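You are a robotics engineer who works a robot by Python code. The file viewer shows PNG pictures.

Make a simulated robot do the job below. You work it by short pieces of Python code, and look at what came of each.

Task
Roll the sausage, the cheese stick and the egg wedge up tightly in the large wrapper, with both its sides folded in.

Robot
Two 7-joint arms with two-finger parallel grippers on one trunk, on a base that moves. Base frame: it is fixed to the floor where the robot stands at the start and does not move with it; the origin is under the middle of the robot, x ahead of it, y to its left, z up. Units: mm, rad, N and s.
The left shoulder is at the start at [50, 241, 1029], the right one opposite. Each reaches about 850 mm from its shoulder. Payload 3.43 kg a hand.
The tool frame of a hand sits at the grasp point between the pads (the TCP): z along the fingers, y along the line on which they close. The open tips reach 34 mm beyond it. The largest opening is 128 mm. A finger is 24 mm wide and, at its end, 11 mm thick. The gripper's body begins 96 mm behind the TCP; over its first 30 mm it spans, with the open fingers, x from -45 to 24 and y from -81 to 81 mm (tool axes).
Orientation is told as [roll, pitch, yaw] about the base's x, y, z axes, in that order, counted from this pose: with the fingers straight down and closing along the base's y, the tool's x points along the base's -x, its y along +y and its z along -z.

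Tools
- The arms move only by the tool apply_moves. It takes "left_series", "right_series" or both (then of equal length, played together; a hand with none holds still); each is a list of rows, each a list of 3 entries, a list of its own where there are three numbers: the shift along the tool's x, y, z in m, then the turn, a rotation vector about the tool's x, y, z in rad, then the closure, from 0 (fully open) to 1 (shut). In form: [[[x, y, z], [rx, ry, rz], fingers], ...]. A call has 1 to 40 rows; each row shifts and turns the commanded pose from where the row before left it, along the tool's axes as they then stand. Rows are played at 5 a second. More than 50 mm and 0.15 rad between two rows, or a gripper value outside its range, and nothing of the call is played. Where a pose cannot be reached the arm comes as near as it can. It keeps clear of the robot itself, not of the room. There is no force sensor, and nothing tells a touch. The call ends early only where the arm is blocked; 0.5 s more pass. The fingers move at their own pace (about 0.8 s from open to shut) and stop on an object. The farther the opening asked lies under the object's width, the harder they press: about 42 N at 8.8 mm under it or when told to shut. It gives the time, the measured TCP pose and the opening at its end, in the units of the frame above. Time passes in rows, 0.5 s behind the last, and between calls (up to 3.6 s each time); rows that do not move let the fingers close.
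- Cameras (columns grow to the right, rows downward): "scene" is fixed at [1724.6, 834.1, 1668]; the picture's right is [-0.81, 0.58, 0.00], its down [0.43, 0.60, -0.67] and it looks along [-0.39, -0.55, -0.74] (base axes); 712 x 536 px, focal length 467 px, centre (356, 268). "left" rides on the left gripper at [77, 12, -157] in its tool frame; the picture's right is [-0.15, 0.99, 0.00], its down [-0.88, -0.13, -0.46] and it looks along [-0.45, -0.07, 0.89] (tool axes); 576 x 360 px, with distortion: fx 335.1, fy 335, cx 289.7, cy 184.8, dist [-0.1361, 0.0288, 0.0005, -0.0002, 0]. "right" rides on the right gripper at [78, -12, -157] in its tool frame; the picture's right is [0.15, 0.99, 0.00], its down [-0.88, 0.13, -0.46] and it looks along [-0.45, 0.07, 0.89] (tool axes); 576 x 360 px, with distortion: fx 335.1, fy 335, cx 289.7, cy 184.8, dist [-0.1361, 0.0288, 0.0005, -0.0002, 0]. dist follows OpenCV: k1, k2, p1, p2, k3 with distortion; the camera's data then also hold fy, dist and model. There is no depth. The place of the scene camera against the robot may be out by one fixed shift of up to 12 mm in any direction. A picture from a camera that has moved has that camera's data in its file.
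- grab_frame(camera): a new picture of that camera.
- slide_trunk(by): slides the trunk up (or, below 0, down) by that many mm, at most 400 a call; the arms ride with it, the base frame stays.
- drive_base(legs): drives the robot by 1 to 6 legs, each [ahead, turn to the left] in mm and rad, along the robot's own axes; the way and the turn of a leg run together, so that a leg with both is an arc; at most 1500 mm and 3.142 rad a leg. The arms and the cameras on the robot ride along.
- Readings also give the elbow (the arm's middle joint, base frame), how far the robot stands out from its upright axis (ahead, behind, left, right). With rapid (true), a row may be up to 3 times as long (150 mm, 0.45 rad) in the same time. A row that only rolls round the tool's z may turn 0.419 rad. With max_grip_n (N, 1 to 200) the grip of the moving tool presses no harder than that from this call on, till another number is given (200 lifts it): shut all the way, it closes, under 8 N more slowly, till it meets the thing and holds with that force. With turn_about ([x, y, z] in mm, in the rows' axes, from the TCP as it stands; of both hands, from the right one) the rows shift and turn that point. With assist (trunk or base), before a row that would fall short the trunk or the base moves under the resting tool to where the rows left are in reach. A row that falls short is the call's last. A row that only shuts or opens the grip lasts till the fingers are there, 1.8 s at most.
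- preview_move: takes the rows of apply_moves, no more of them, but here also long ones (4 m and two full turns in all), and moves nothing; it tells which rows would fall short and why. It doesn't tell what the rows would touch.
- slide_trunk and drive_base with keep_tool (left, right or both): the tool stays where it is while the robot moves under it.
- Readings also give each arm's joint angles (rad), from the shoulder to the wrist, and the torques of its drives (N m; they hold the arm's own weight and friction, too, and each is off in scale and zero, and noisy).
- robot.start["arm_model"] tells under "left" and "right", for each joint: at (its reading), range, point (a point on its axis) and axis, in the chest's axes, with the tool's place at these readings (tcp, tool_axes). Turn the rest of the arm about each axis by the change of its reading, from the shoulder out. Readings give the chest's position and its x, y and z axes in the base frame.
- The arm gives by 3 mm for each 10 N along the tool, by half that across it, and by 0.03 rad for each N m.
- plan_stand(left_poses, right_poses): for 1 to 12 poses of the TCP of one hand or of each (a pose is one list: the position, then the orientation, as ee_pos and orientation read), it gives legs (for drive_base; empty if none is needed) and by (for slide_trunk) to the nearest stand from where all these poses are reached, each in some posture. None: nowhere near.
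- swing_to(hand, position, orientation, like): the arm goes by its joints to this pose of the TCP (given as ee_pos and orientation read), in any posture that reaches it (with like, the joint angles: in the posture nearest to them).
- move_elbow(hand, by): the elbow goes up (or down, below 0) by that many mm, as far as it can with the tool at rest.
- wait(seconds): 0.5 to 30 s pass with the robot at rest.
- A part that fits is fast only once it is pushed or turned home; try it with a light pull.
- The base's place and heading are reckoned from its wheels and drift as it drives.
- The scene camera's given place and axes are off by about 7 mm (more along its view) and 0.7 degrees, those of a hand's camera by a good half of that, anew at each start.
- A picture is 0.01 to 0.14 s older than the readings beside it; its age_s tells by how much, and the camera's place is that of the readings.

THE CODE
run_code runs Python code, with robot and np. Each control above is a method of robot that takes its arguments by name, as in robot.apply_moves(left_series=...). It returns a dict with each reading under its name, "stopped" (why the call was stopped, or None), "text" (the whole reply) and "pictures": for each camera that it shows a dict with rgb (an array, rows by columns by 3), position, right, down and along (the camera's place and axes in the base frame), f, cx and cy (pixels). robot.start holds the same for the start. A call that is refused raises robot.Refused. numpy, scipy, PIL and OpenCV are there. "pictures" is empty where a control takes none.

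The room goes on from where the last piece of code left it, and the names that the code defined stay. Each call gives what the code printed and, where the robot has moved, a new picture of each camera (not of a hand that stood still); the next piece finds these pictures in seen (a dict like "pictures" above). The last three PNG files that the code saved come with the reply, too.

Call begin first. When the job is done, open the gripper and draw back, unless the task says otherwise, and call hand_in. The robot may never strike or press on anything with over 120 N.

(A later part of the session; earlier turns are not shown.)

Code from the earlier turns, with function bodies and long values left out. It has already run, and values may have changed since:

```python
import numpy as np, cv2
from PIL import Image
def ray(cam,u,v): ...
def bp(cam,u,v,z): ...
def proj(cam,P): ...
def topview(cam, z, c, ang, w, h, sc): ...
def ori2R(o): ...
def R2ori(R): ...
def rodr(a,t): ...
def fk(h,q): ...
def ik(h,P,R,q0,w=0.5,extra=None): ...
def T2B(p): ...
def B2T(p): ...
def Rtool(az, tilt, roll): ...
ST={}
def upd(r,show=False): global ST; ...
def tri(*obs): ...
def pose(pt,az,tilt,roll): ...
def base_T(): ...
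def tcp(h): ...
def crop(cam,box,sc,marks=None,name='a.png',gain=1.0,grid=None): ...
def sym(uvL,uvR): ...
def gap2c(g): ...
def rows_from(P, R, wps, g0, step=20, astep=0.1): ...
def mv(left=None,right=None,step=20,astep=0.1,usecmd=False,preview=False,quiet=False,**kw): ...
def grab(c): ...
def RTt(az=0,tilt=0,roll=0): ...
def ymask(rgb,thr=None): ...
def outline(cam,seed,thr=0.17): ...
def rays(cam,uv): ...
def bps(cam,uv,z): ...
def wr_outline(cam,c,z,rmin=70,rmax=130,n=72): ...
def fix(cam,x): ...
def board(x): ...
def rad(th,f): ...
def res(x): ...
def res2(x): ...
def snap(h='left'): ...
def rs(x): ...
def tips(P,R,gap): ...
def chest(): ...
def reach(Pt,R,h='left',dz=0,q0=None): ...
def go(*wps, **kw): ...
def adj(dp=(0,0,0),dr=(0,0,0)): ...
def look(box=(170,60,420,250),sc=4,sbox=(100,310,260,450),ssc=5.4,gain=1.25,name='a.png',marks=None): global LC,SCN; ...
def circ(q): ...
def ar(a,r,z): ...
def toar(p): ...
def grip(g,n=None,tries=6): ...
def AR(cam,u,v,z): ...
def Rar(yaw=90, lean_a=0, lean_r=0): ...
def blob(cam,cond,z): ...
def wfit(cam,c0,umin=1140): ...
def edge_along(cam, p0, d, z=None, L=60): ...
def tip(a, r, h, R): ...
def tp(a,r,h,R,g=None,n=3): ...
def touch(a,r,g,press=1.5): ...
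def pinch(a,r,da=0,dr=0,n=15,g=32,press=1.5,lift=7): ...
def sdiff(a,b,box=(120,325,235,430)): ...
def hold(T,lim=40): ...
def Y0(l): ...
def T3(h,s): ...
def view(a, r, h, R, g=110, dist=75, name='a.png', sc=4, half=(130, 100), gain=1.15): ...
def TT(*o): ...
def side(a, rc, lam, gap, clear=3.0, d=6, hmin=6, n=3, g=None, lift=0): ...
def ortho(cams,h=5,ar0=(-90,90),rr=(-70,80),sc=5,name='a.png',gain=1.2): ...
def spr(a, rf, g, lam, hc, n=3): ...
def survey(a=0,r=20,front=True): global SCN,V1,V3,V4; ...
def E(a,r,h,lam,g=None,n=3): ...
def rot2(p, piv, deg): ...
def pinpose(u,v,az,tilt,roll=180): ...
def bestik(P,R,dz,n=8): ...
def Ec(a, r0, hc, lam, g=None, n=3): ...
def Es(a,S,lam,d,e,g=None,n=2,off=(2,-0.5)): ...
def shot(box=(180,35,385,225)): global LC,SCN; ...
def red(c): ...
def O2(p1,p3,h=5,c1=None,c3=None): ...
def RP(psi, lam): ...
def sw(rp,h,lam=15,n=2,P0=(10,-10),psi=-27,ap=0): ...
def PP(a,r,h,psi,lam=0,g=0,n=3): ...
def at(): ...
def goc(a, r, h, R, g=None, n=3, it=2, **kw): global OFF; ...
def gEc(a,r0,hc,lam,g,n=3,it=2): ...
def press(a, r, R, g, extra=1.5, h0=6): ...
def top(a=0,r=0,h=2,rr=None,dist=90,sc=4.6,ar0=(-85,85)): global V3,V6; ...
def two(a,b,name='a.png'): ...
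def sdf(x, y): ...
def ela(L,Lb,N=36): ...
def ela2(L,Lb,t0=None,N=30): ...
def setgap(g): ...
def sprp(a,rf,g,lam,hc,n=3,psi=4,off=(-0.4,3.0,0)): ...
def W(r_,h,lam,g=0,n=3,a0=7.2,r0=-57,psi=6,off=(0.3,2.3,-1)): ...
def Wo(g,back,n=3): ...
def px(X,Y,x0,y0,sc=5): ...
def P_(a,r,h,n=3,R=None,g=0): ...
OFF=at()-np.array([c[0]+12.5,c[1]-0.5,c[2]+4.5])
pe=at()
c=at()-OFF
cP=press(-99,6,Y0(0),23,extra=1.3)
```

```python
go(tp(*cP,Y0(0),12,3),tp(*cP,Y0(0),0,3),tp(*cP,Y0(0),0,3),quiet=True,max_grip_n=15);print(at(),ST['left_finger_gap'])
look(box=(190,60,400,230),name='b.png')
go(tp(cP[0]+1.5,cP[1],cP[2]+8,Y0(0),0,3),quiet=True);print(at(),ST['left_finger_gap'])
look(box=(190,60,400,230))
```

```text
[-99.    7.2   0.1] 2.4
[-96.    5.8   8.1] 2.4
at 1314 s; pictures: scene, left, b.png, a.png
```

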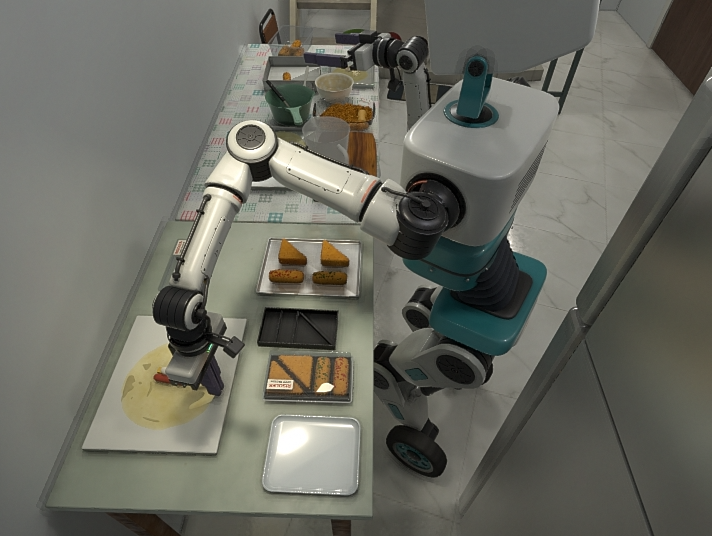

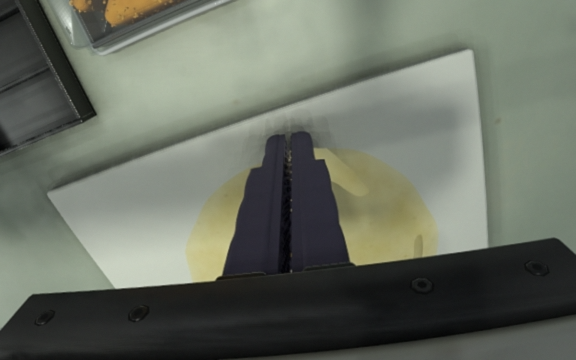

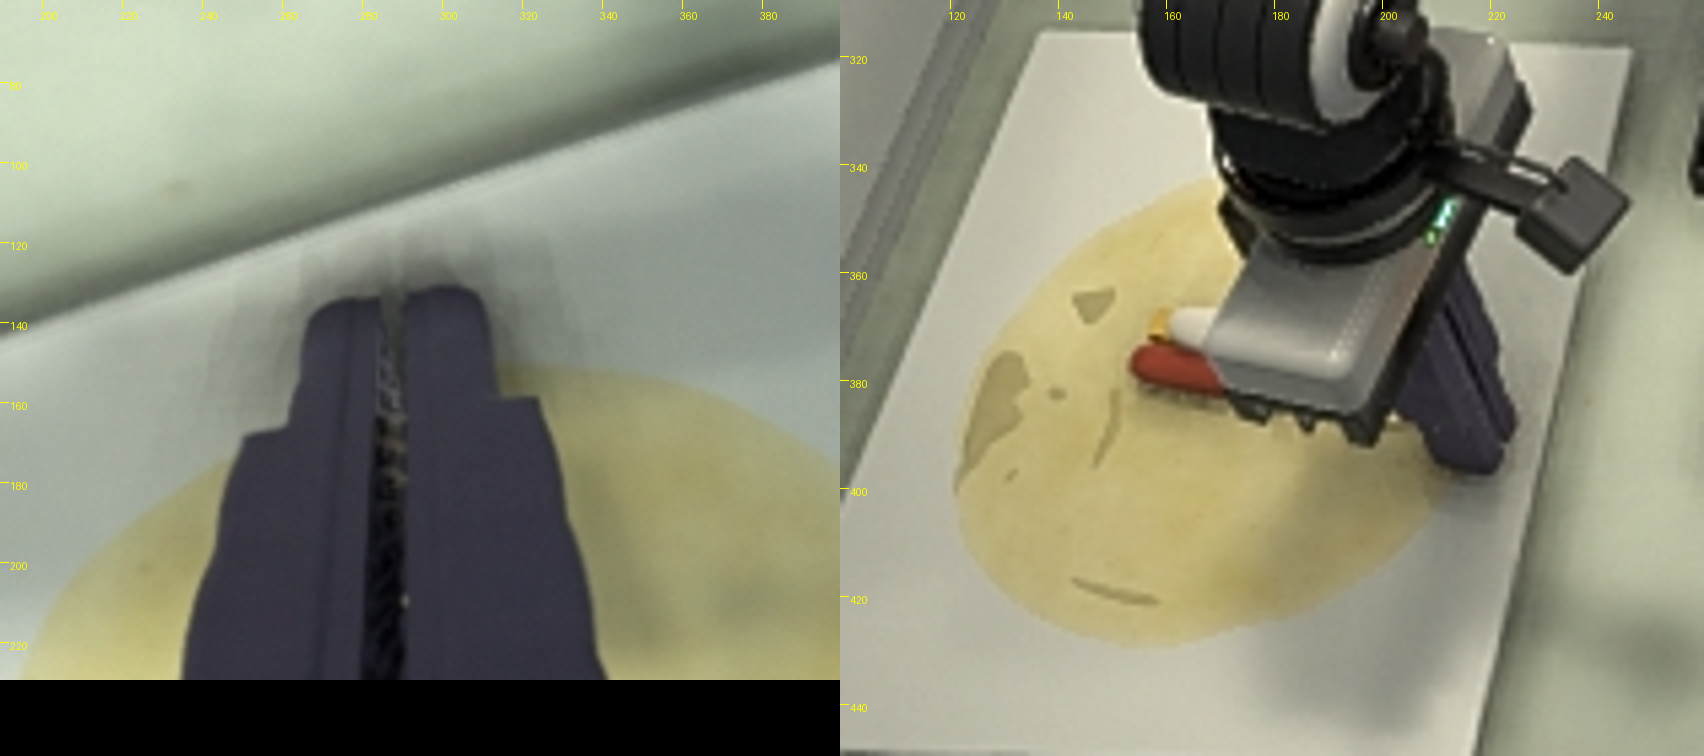

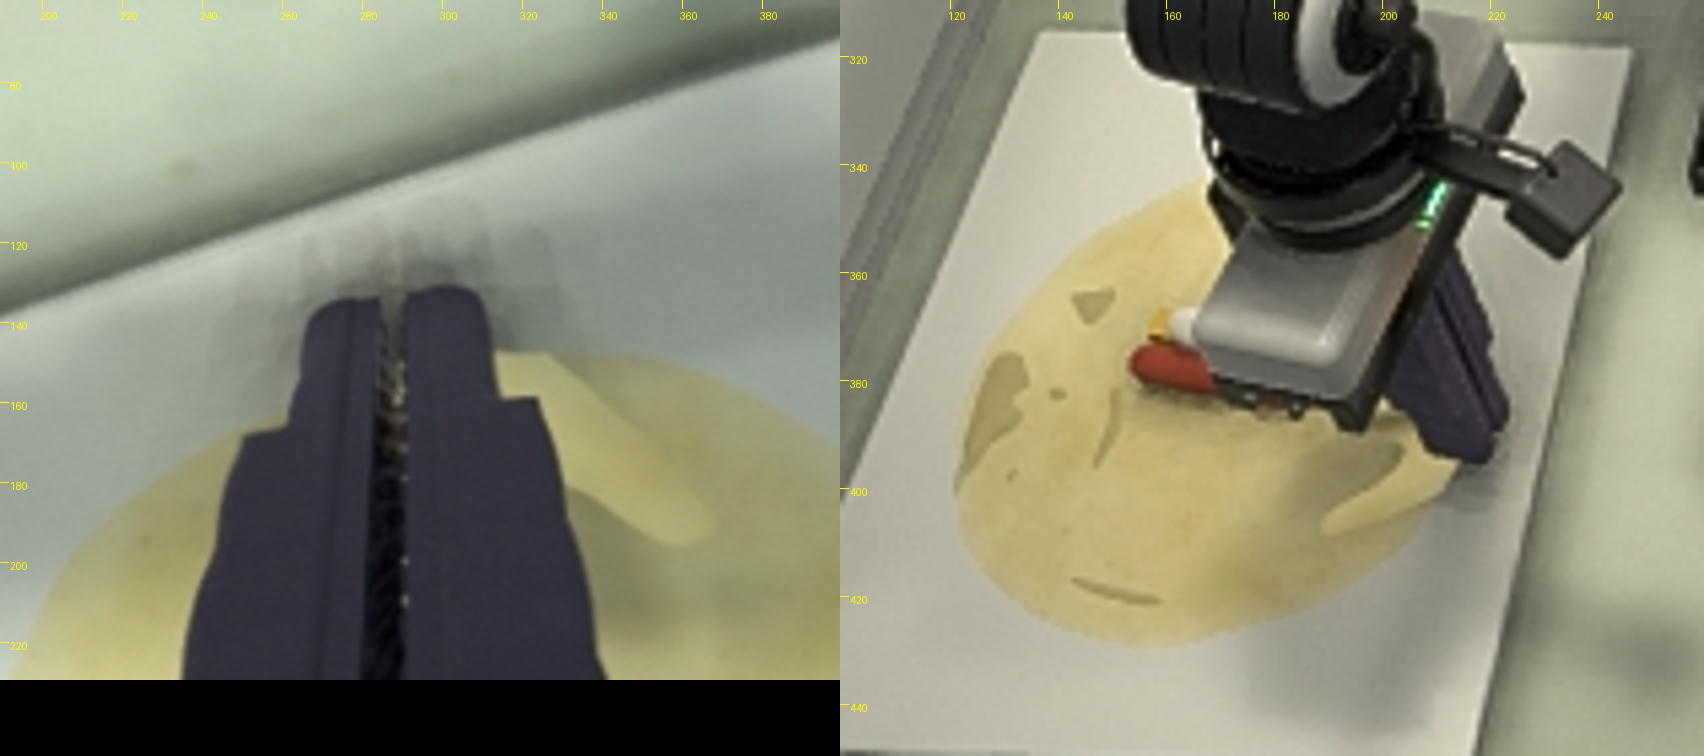

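```python
def NF(ap,h,la=0,g=0,n=3,r=6,side=1,off=(0.3,4.0,-0.5)):
    # ap: a of the pinched corner (8 mm from the finger's middle, on the 'side' (+1: far corner))
    s,c=np.sin(np.radians(la)),np.cos(np.radians(la))
    return tp(ap-side*8*c-off[0],r-off[1],h-side*8*s-off[2],Rar(0,la,0),g,n)
go(NF(-84,20),NF(-72,34),NF(-56,45),NF(-38,49),quiet=True);print(at(),ST['left_finger_gap'])
look(box=(150,60,450,280),sc=3.3)
```

```text
[-44.6   6.7  49.4] 2.4
at 1317 s; pictures: scene, left, a.png
```

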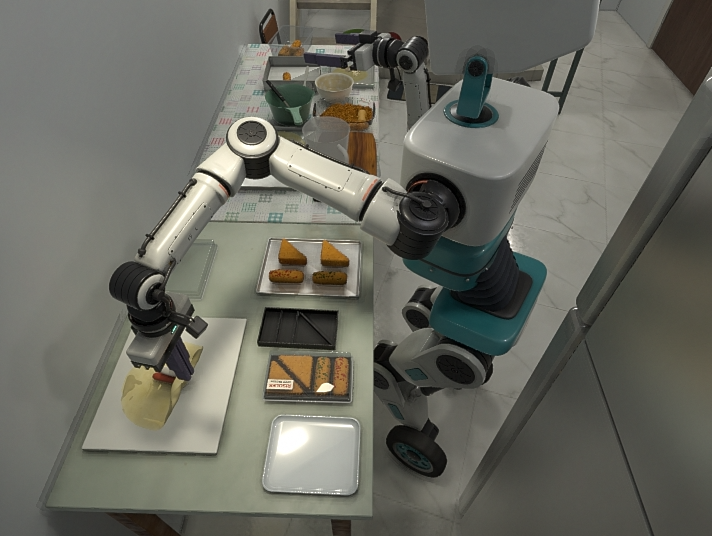

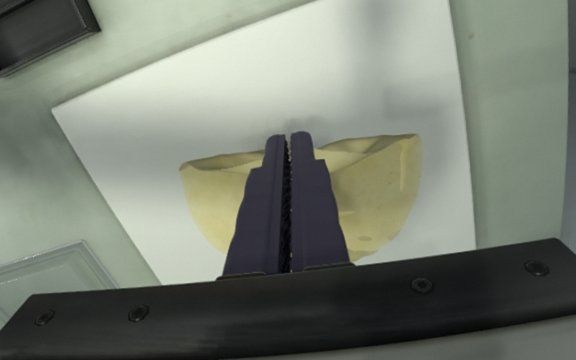

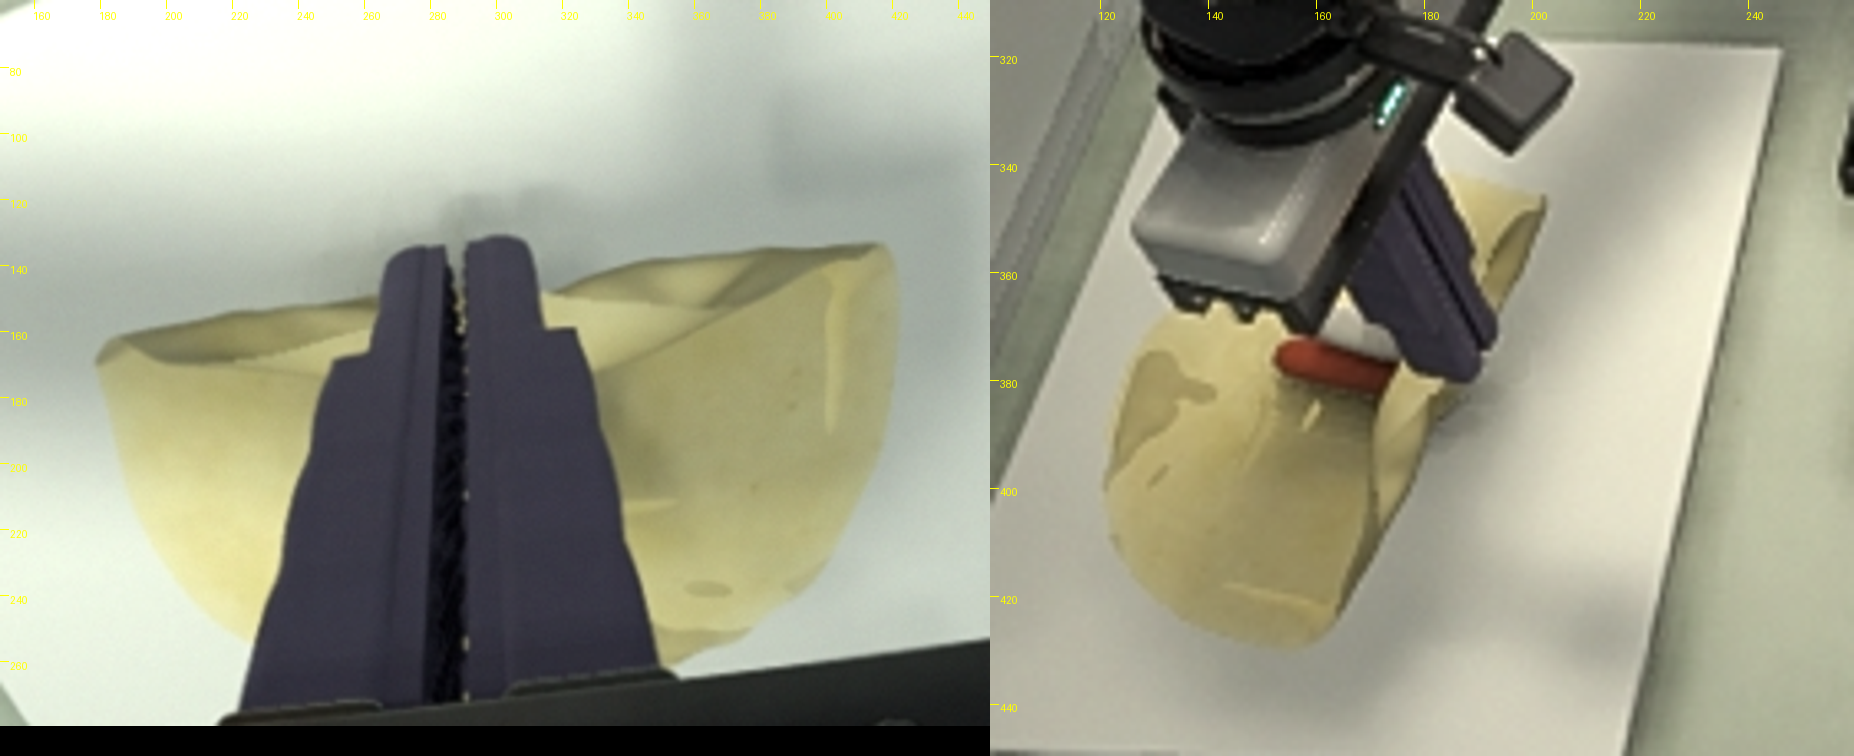

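```python
go(NF(-24,47,-4),NF(-12,42,-8),NF(-3,36,-12),quiet=True);print(at(),ST['left_finger_gap'])
look(box=(150,60,450,280),sc=3.3)
```

```text
[-11.3   6.4  38.7] 2.4
at 1319 s; pictures: scene, left, a.png
```

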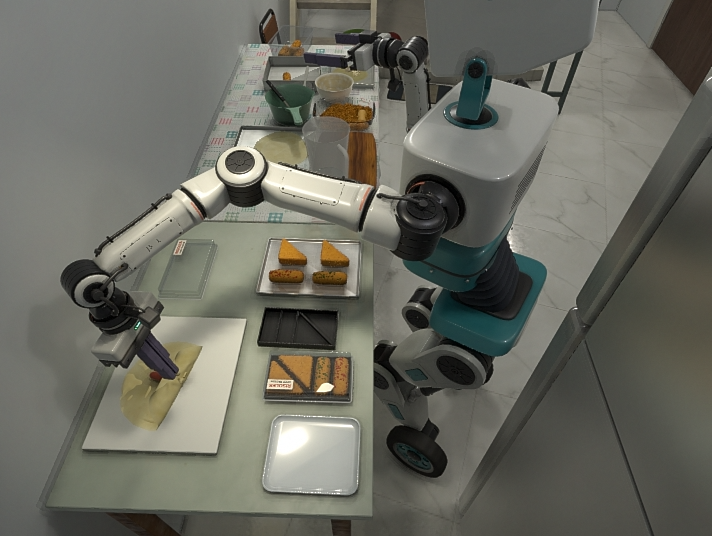

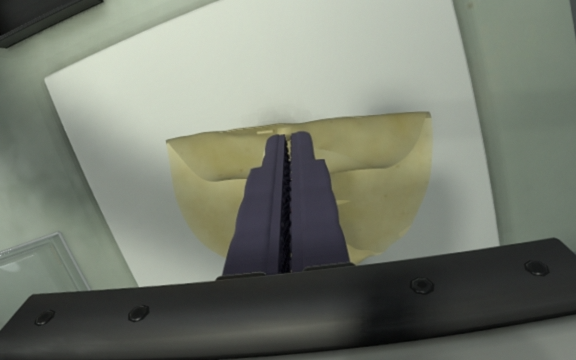

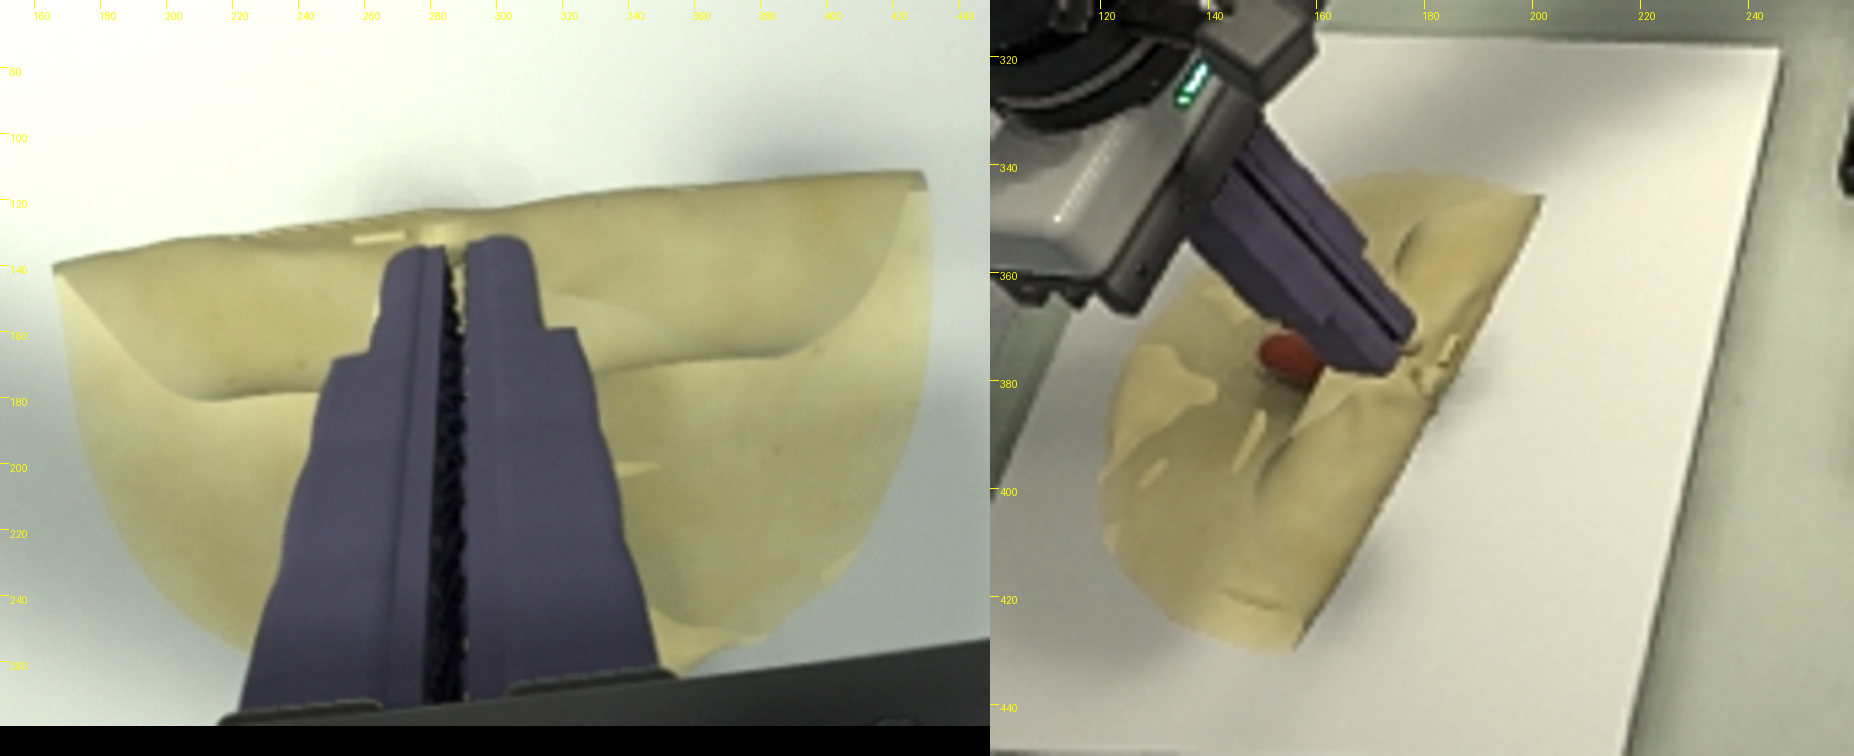

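```python
go(NF(-1,29,-12),quiet=True);print(at())
go(NF(-1,29,-12,g=10),NF(-1,29,-12,g=22),NF(-1,29,-12,g=22,n=2),quiet=True,max_grip_n=200);print(at(),ST['left_finger_gap'])
look(box=(150,60,450,280),sc=3.3,name='b.png')
go(NF(2,42,-10,g=22),NF(4,75,0,g=60),quiet=True)
look(box=(150,20,450,240),sc=3.3)
```

```text
[-7.6  5.3 32.9]
[-7.7  4.8 32.8] 22.1
at 1324 s; pictures: scene, left, b.png, a.png
```

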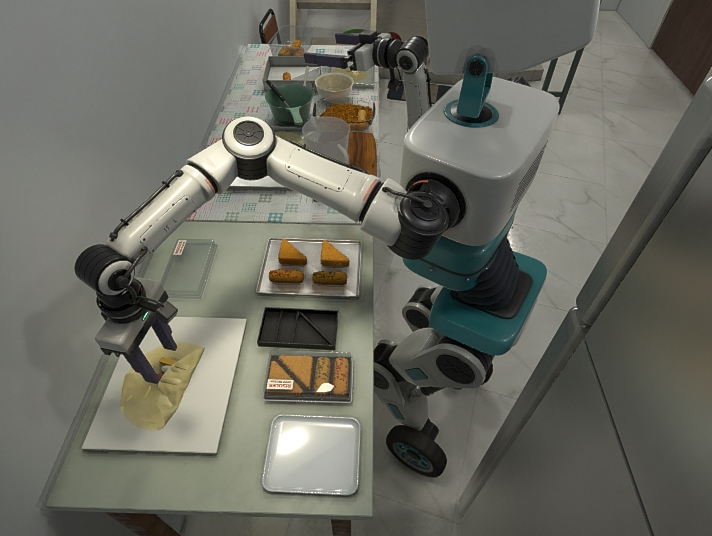

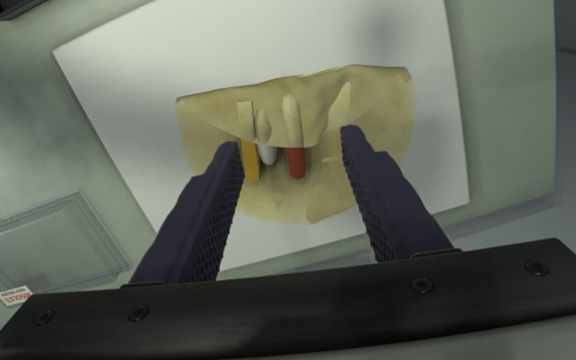

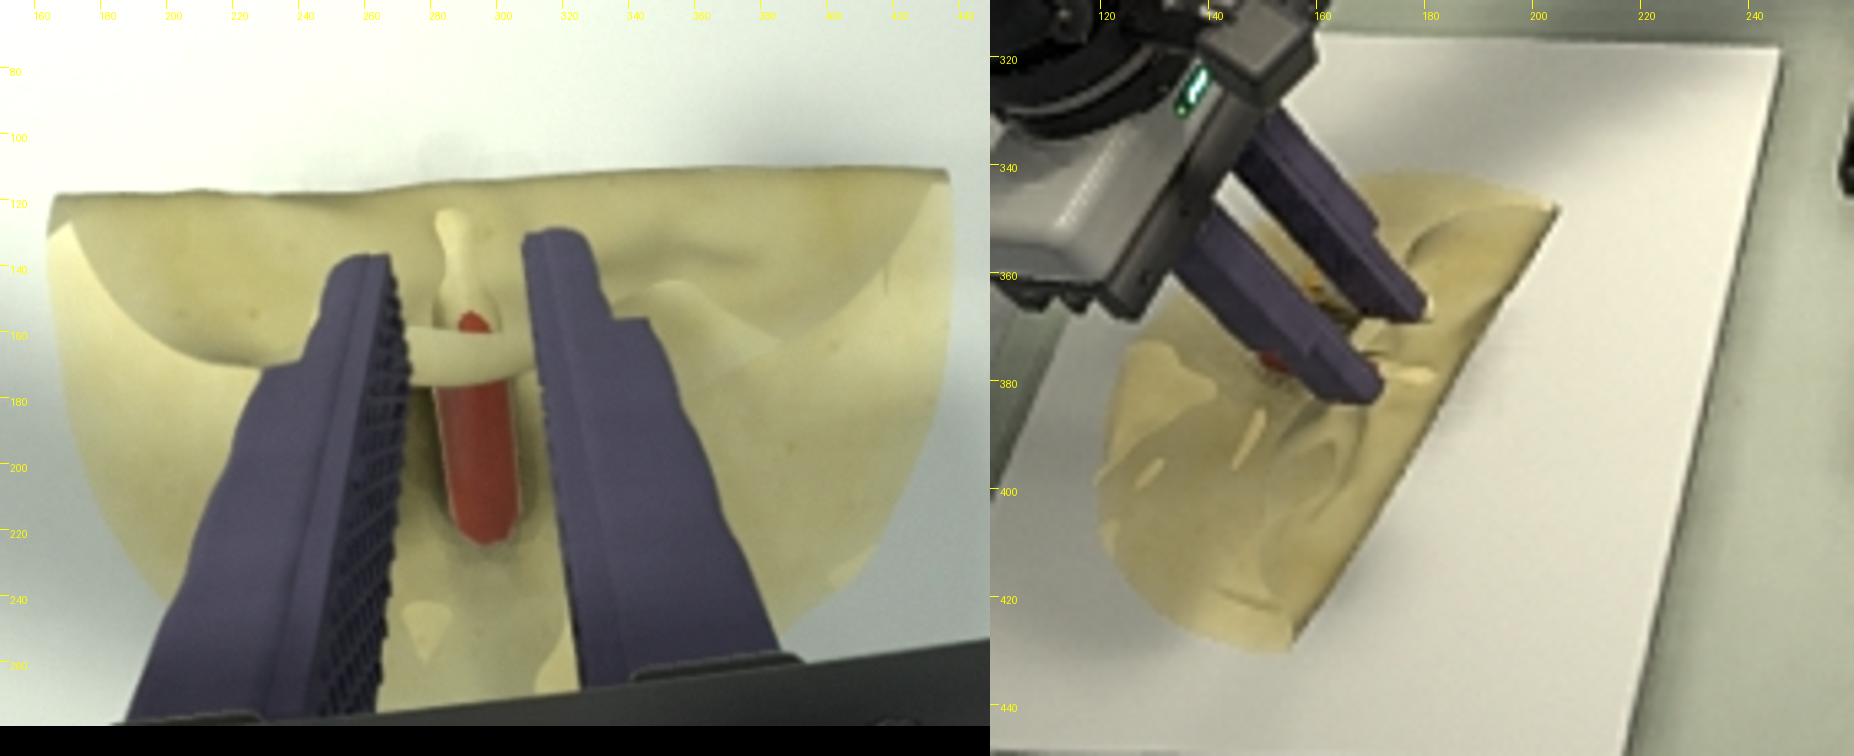

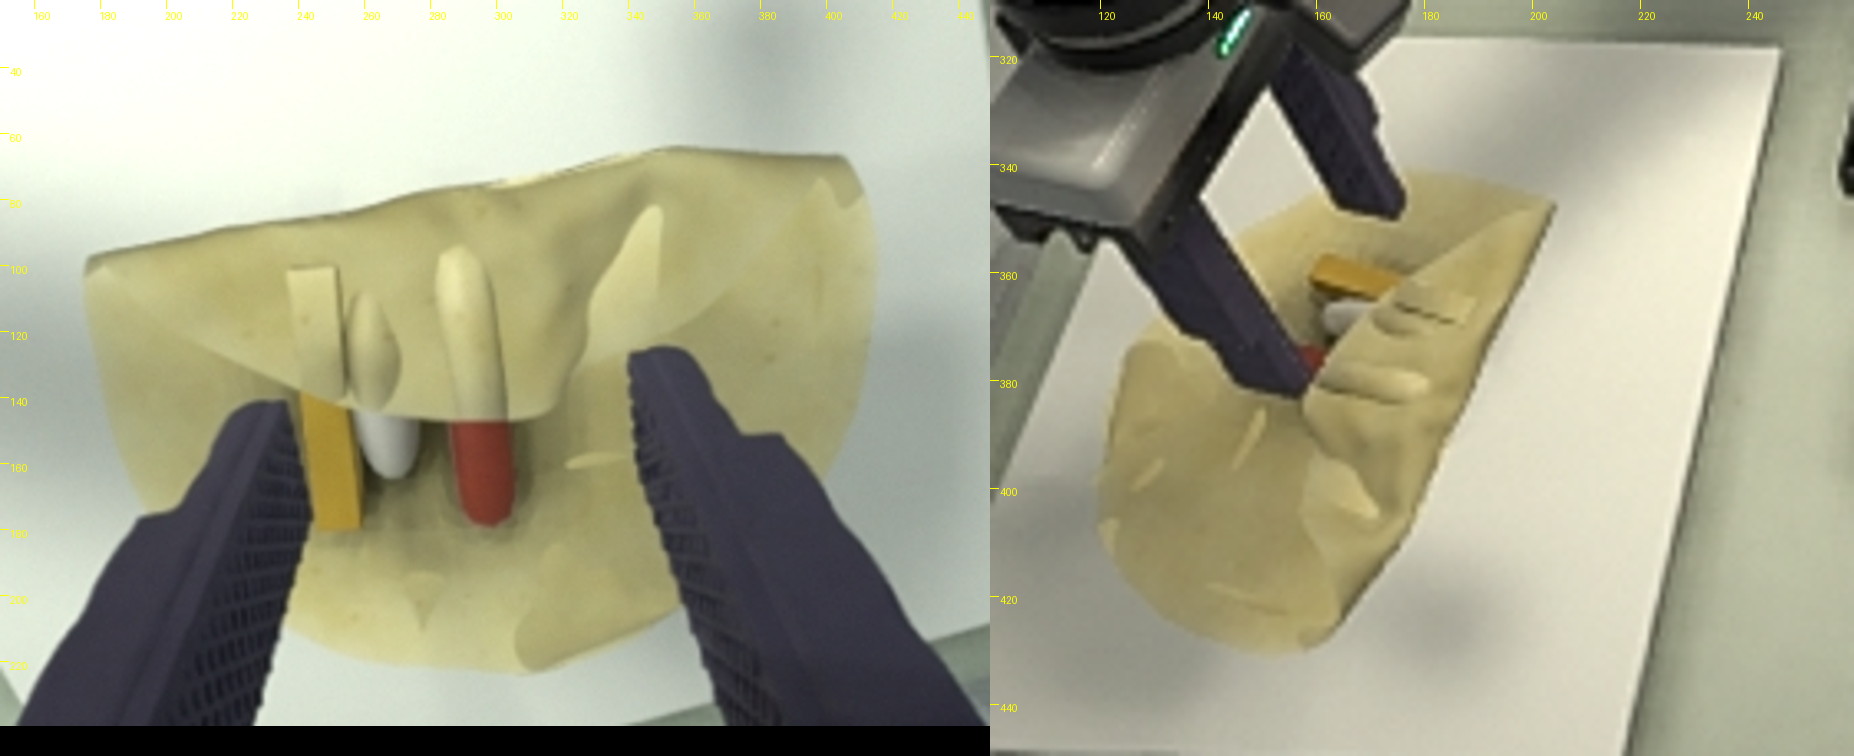

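```python
go(tp(0,0,90,RP(0,0),90,3),quiet=True)
go(tp(0,0,90,Rar(90,0,0),110,4),quiet=True,astep=0.14)
top(15,5,h=8,rr=(-110,120),sc=4.2,ar0=(-75,125),dist=100)
```

```text
at 1331 s; pictures: scene, left, a.png
```

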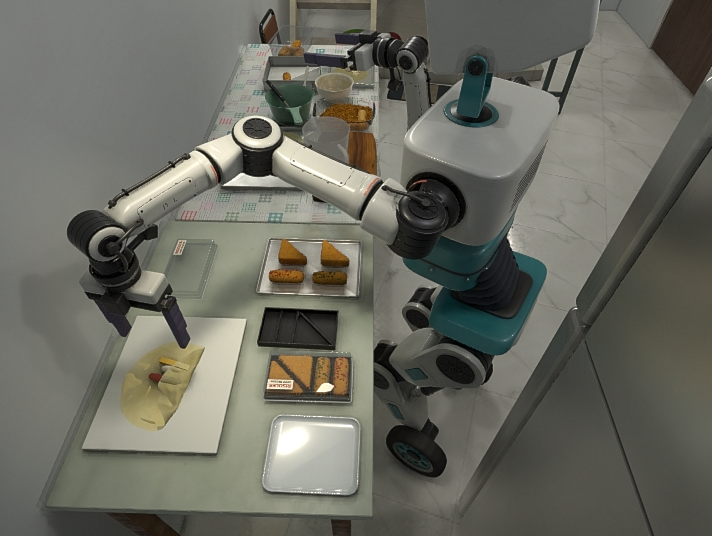

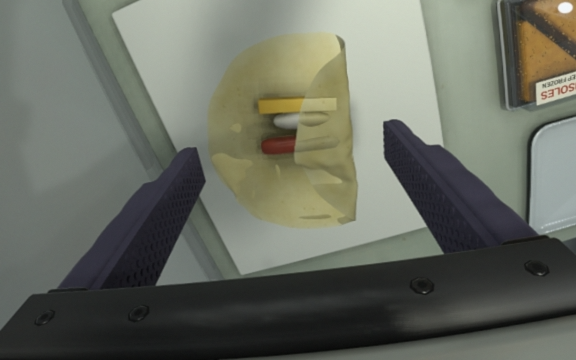

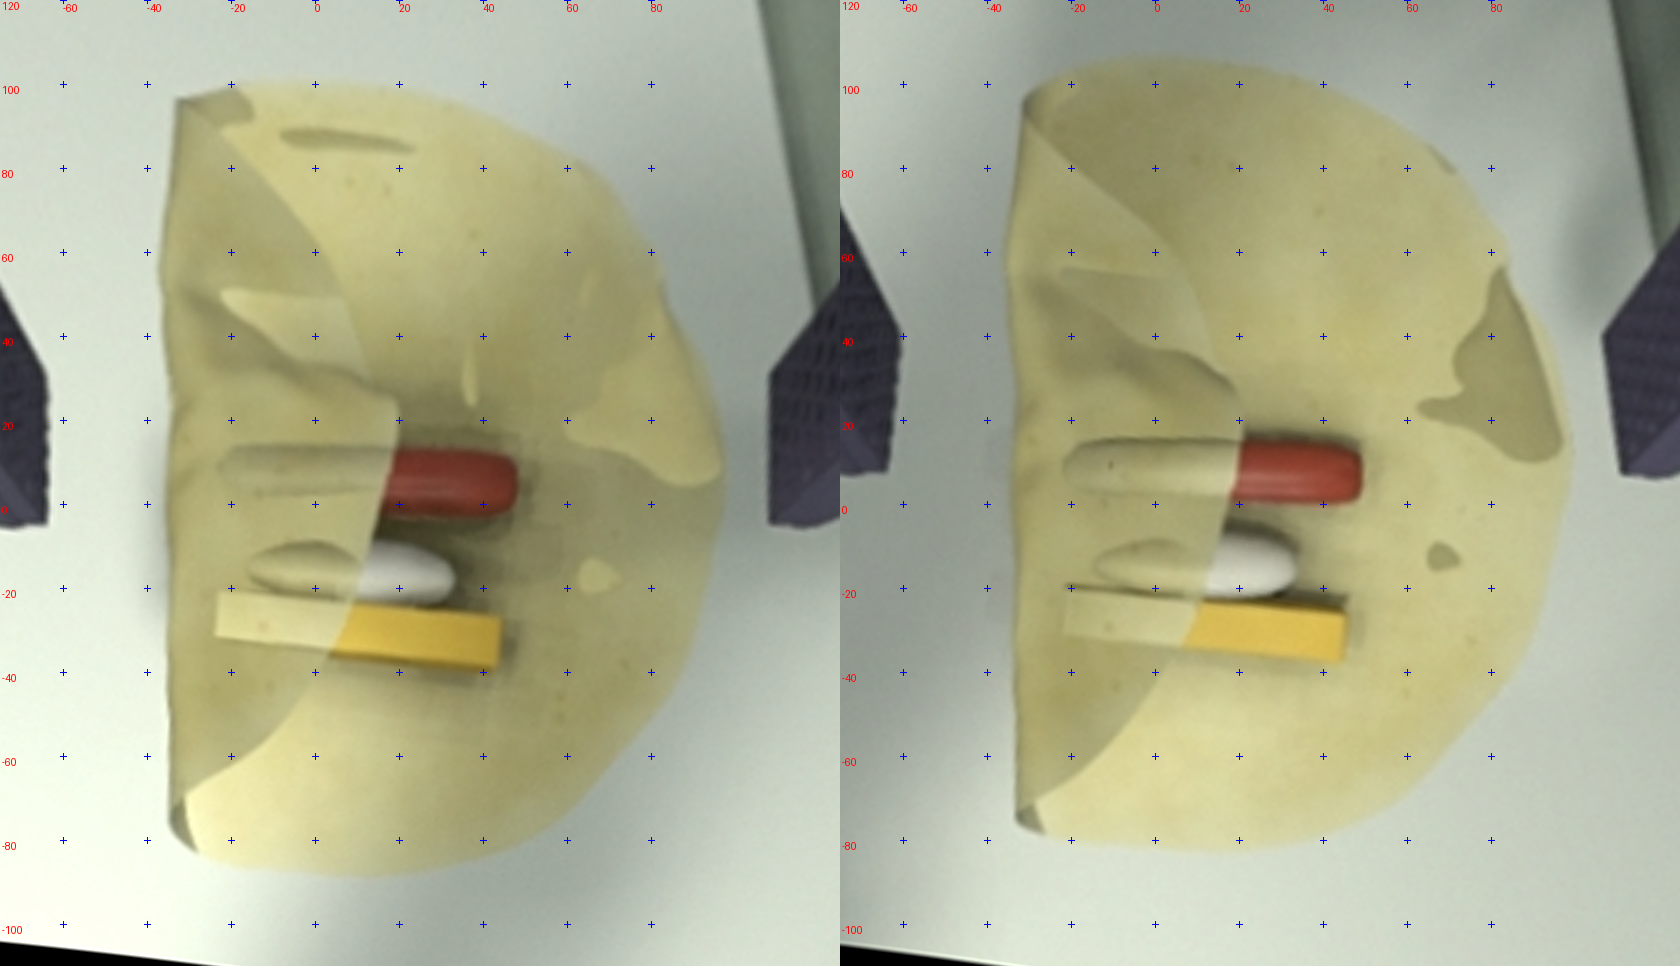

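```python
go(tp(36,29,90,Rar(90,0,0),30,3),quiet=True)
go(tp(36,29,90,Y0(0),10,3),quiet=True,astep=0.14)
setgap(0)
goc(36,29.5,24,Y0(0),0,n=4,it=1)
goc(36,29.5,4,Y0(0),0,n=4,it=1)
o=OFF.copy()
go(P_(24,29.5,4),P_(12,29.5,9),P_(0,29.5,16),P_(-14,29.5,22),P_(-32,29.5,24),quiet=True);print(at())
look(box=(120,30,520,260),sc=2.8)
```

```text
gap set 0.0
at [35.5 28.8 24.2] off [-0.1  3.5 -0.5] gap 0.0
at [37.2 29.5  4.4] off [ 1.1  3.5 -0.1] gap 0.0
[-32.6  30.5  23.5]
at 1342 s; pictures: scene, left, a.png
```

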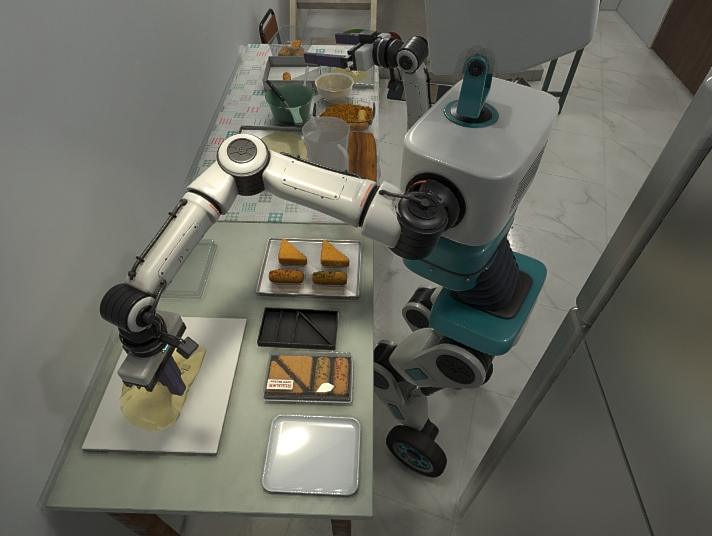

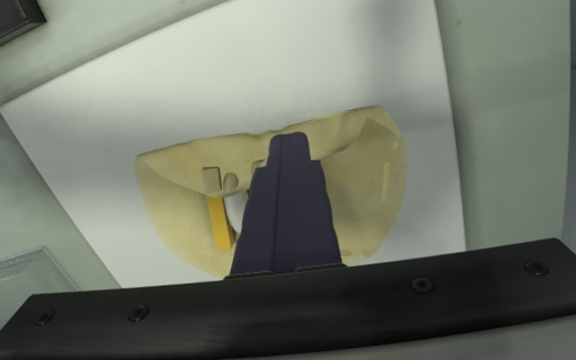

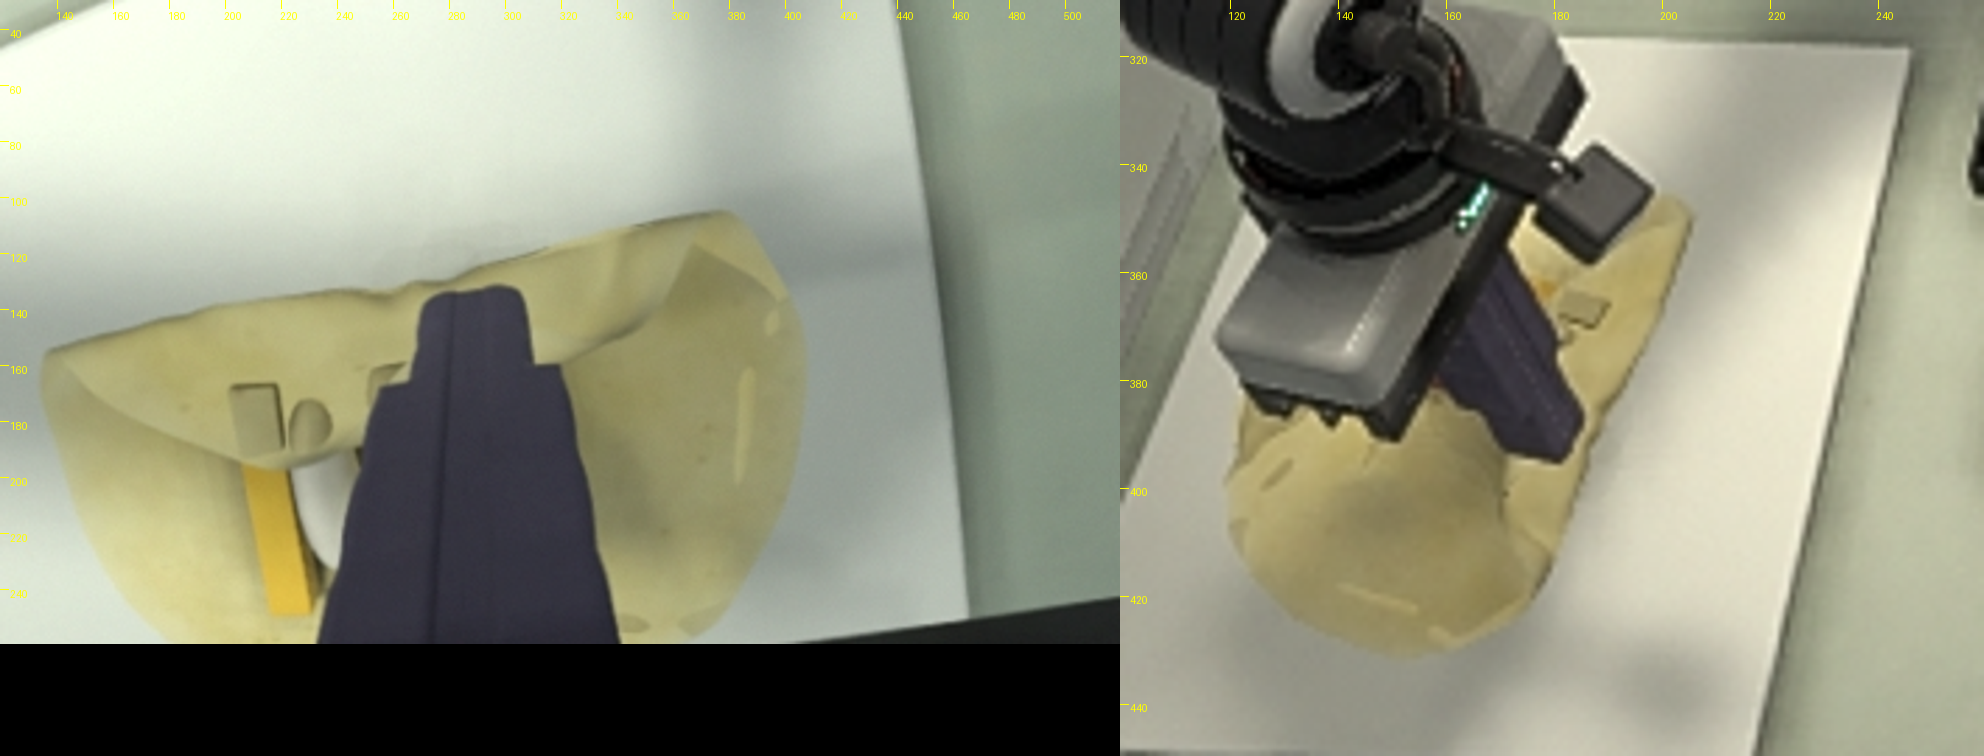

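```python
go(P_(-30,29.5,45),P_(22,30,45,4),quiet=True)
look(box=(120,0,520,230),sc=2.8,name='b.png')
go(P_(22,30,4.5,5),quiet=True);print(at())
go(P_(0,30,4.5,4),P_(-20,30,5,4),P_(-35,30,9),P_(-50,30,16),quiet=True);print(at())
upd(robot.wait(seconds=1.0))
look(box=(120,30,520,260),sc=2.8)
```

```text
[21.3 30.5  4.5]
[-49.7  31.2  16.8]
at 1349 s; pictures: scene, left, b.png, a.png
```

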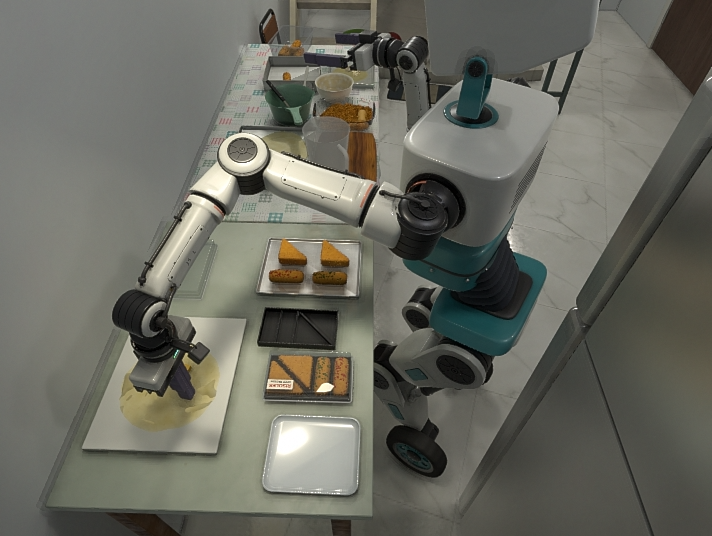

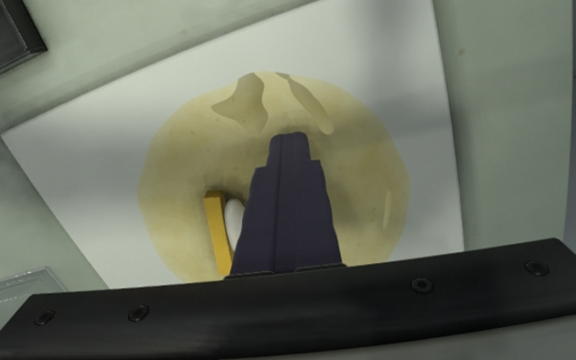

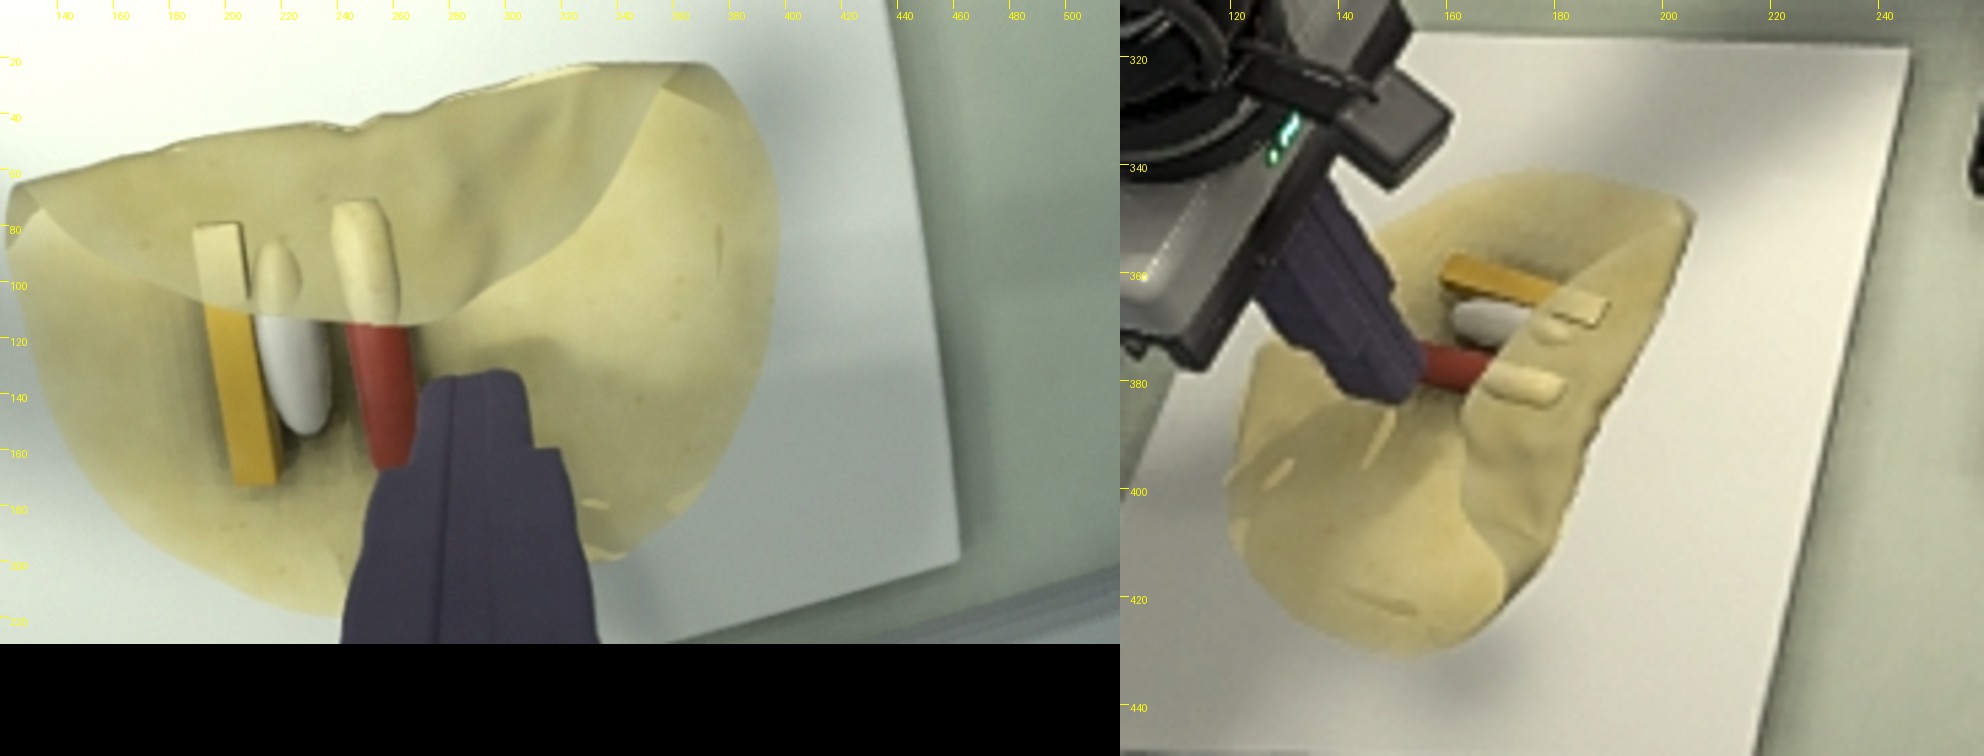

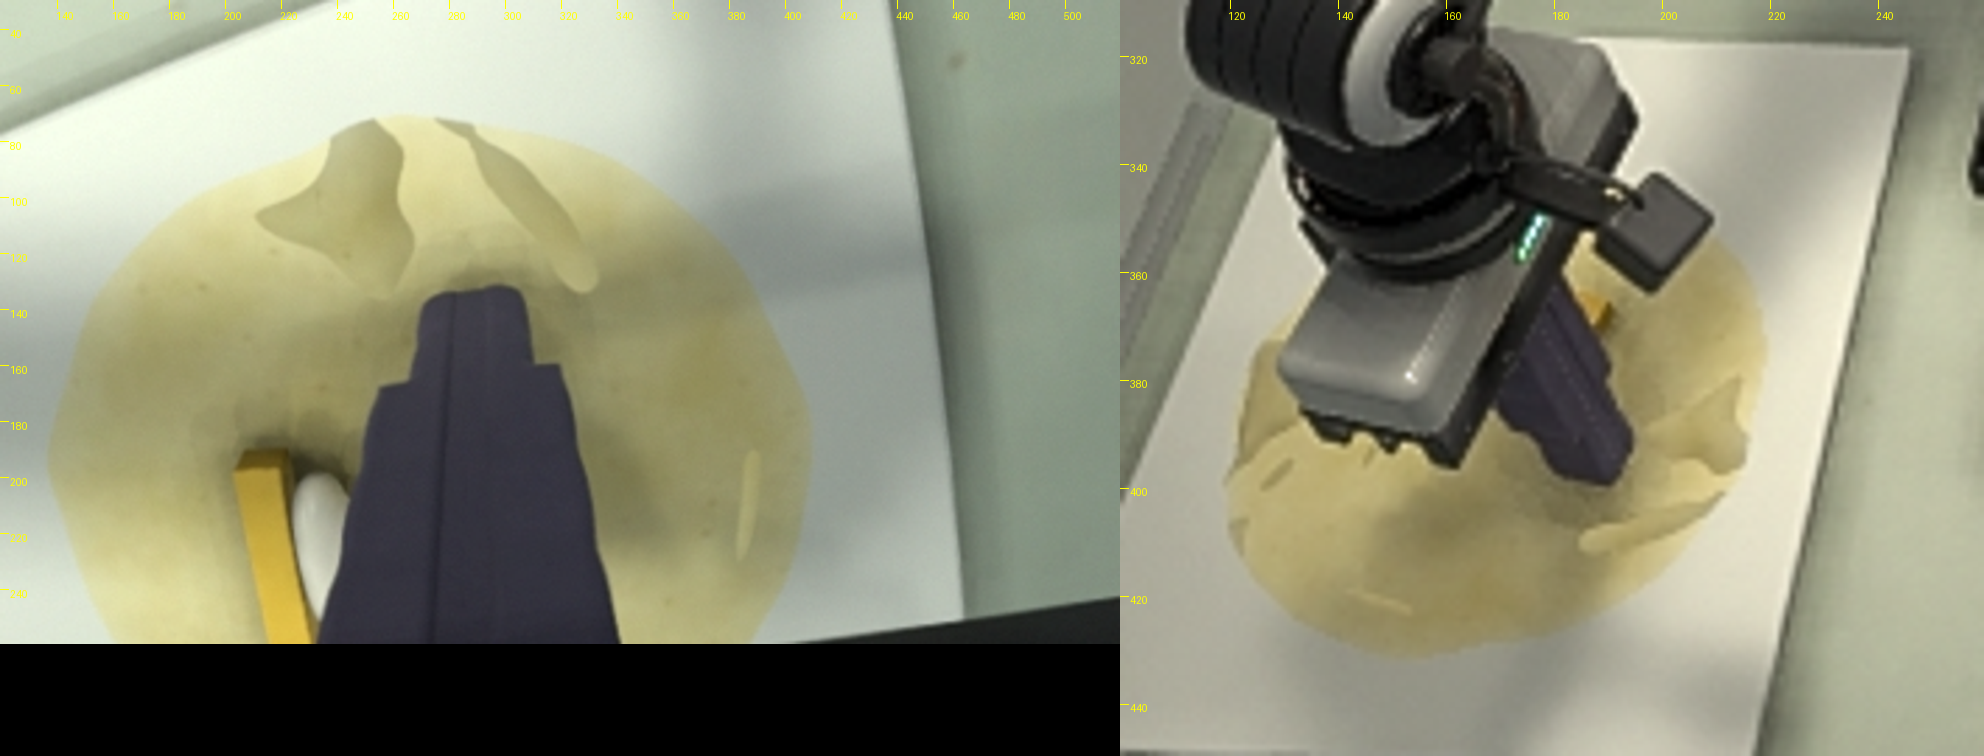

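```python
go(P_(-45,30,50),quiet=True)
go(tp(0,0,90,RP(0,0),90,3),quiet=True)
go(tp(0,0,90,Rar(90,0,0),110,4),quiet=True,astep=0.14)
top(5,5,h=1,rr=(-110,120),sc=4.0,ar0=(-115,115),dist=130)
I=Image.open('a.png').save('b.png')
top(10,-10,h=10,rr=(-55,35),sc=7,ar0=(-50,70),dist=60)
```

```text
at 1359 s; pictures: scene, left, b.png, a.png
```

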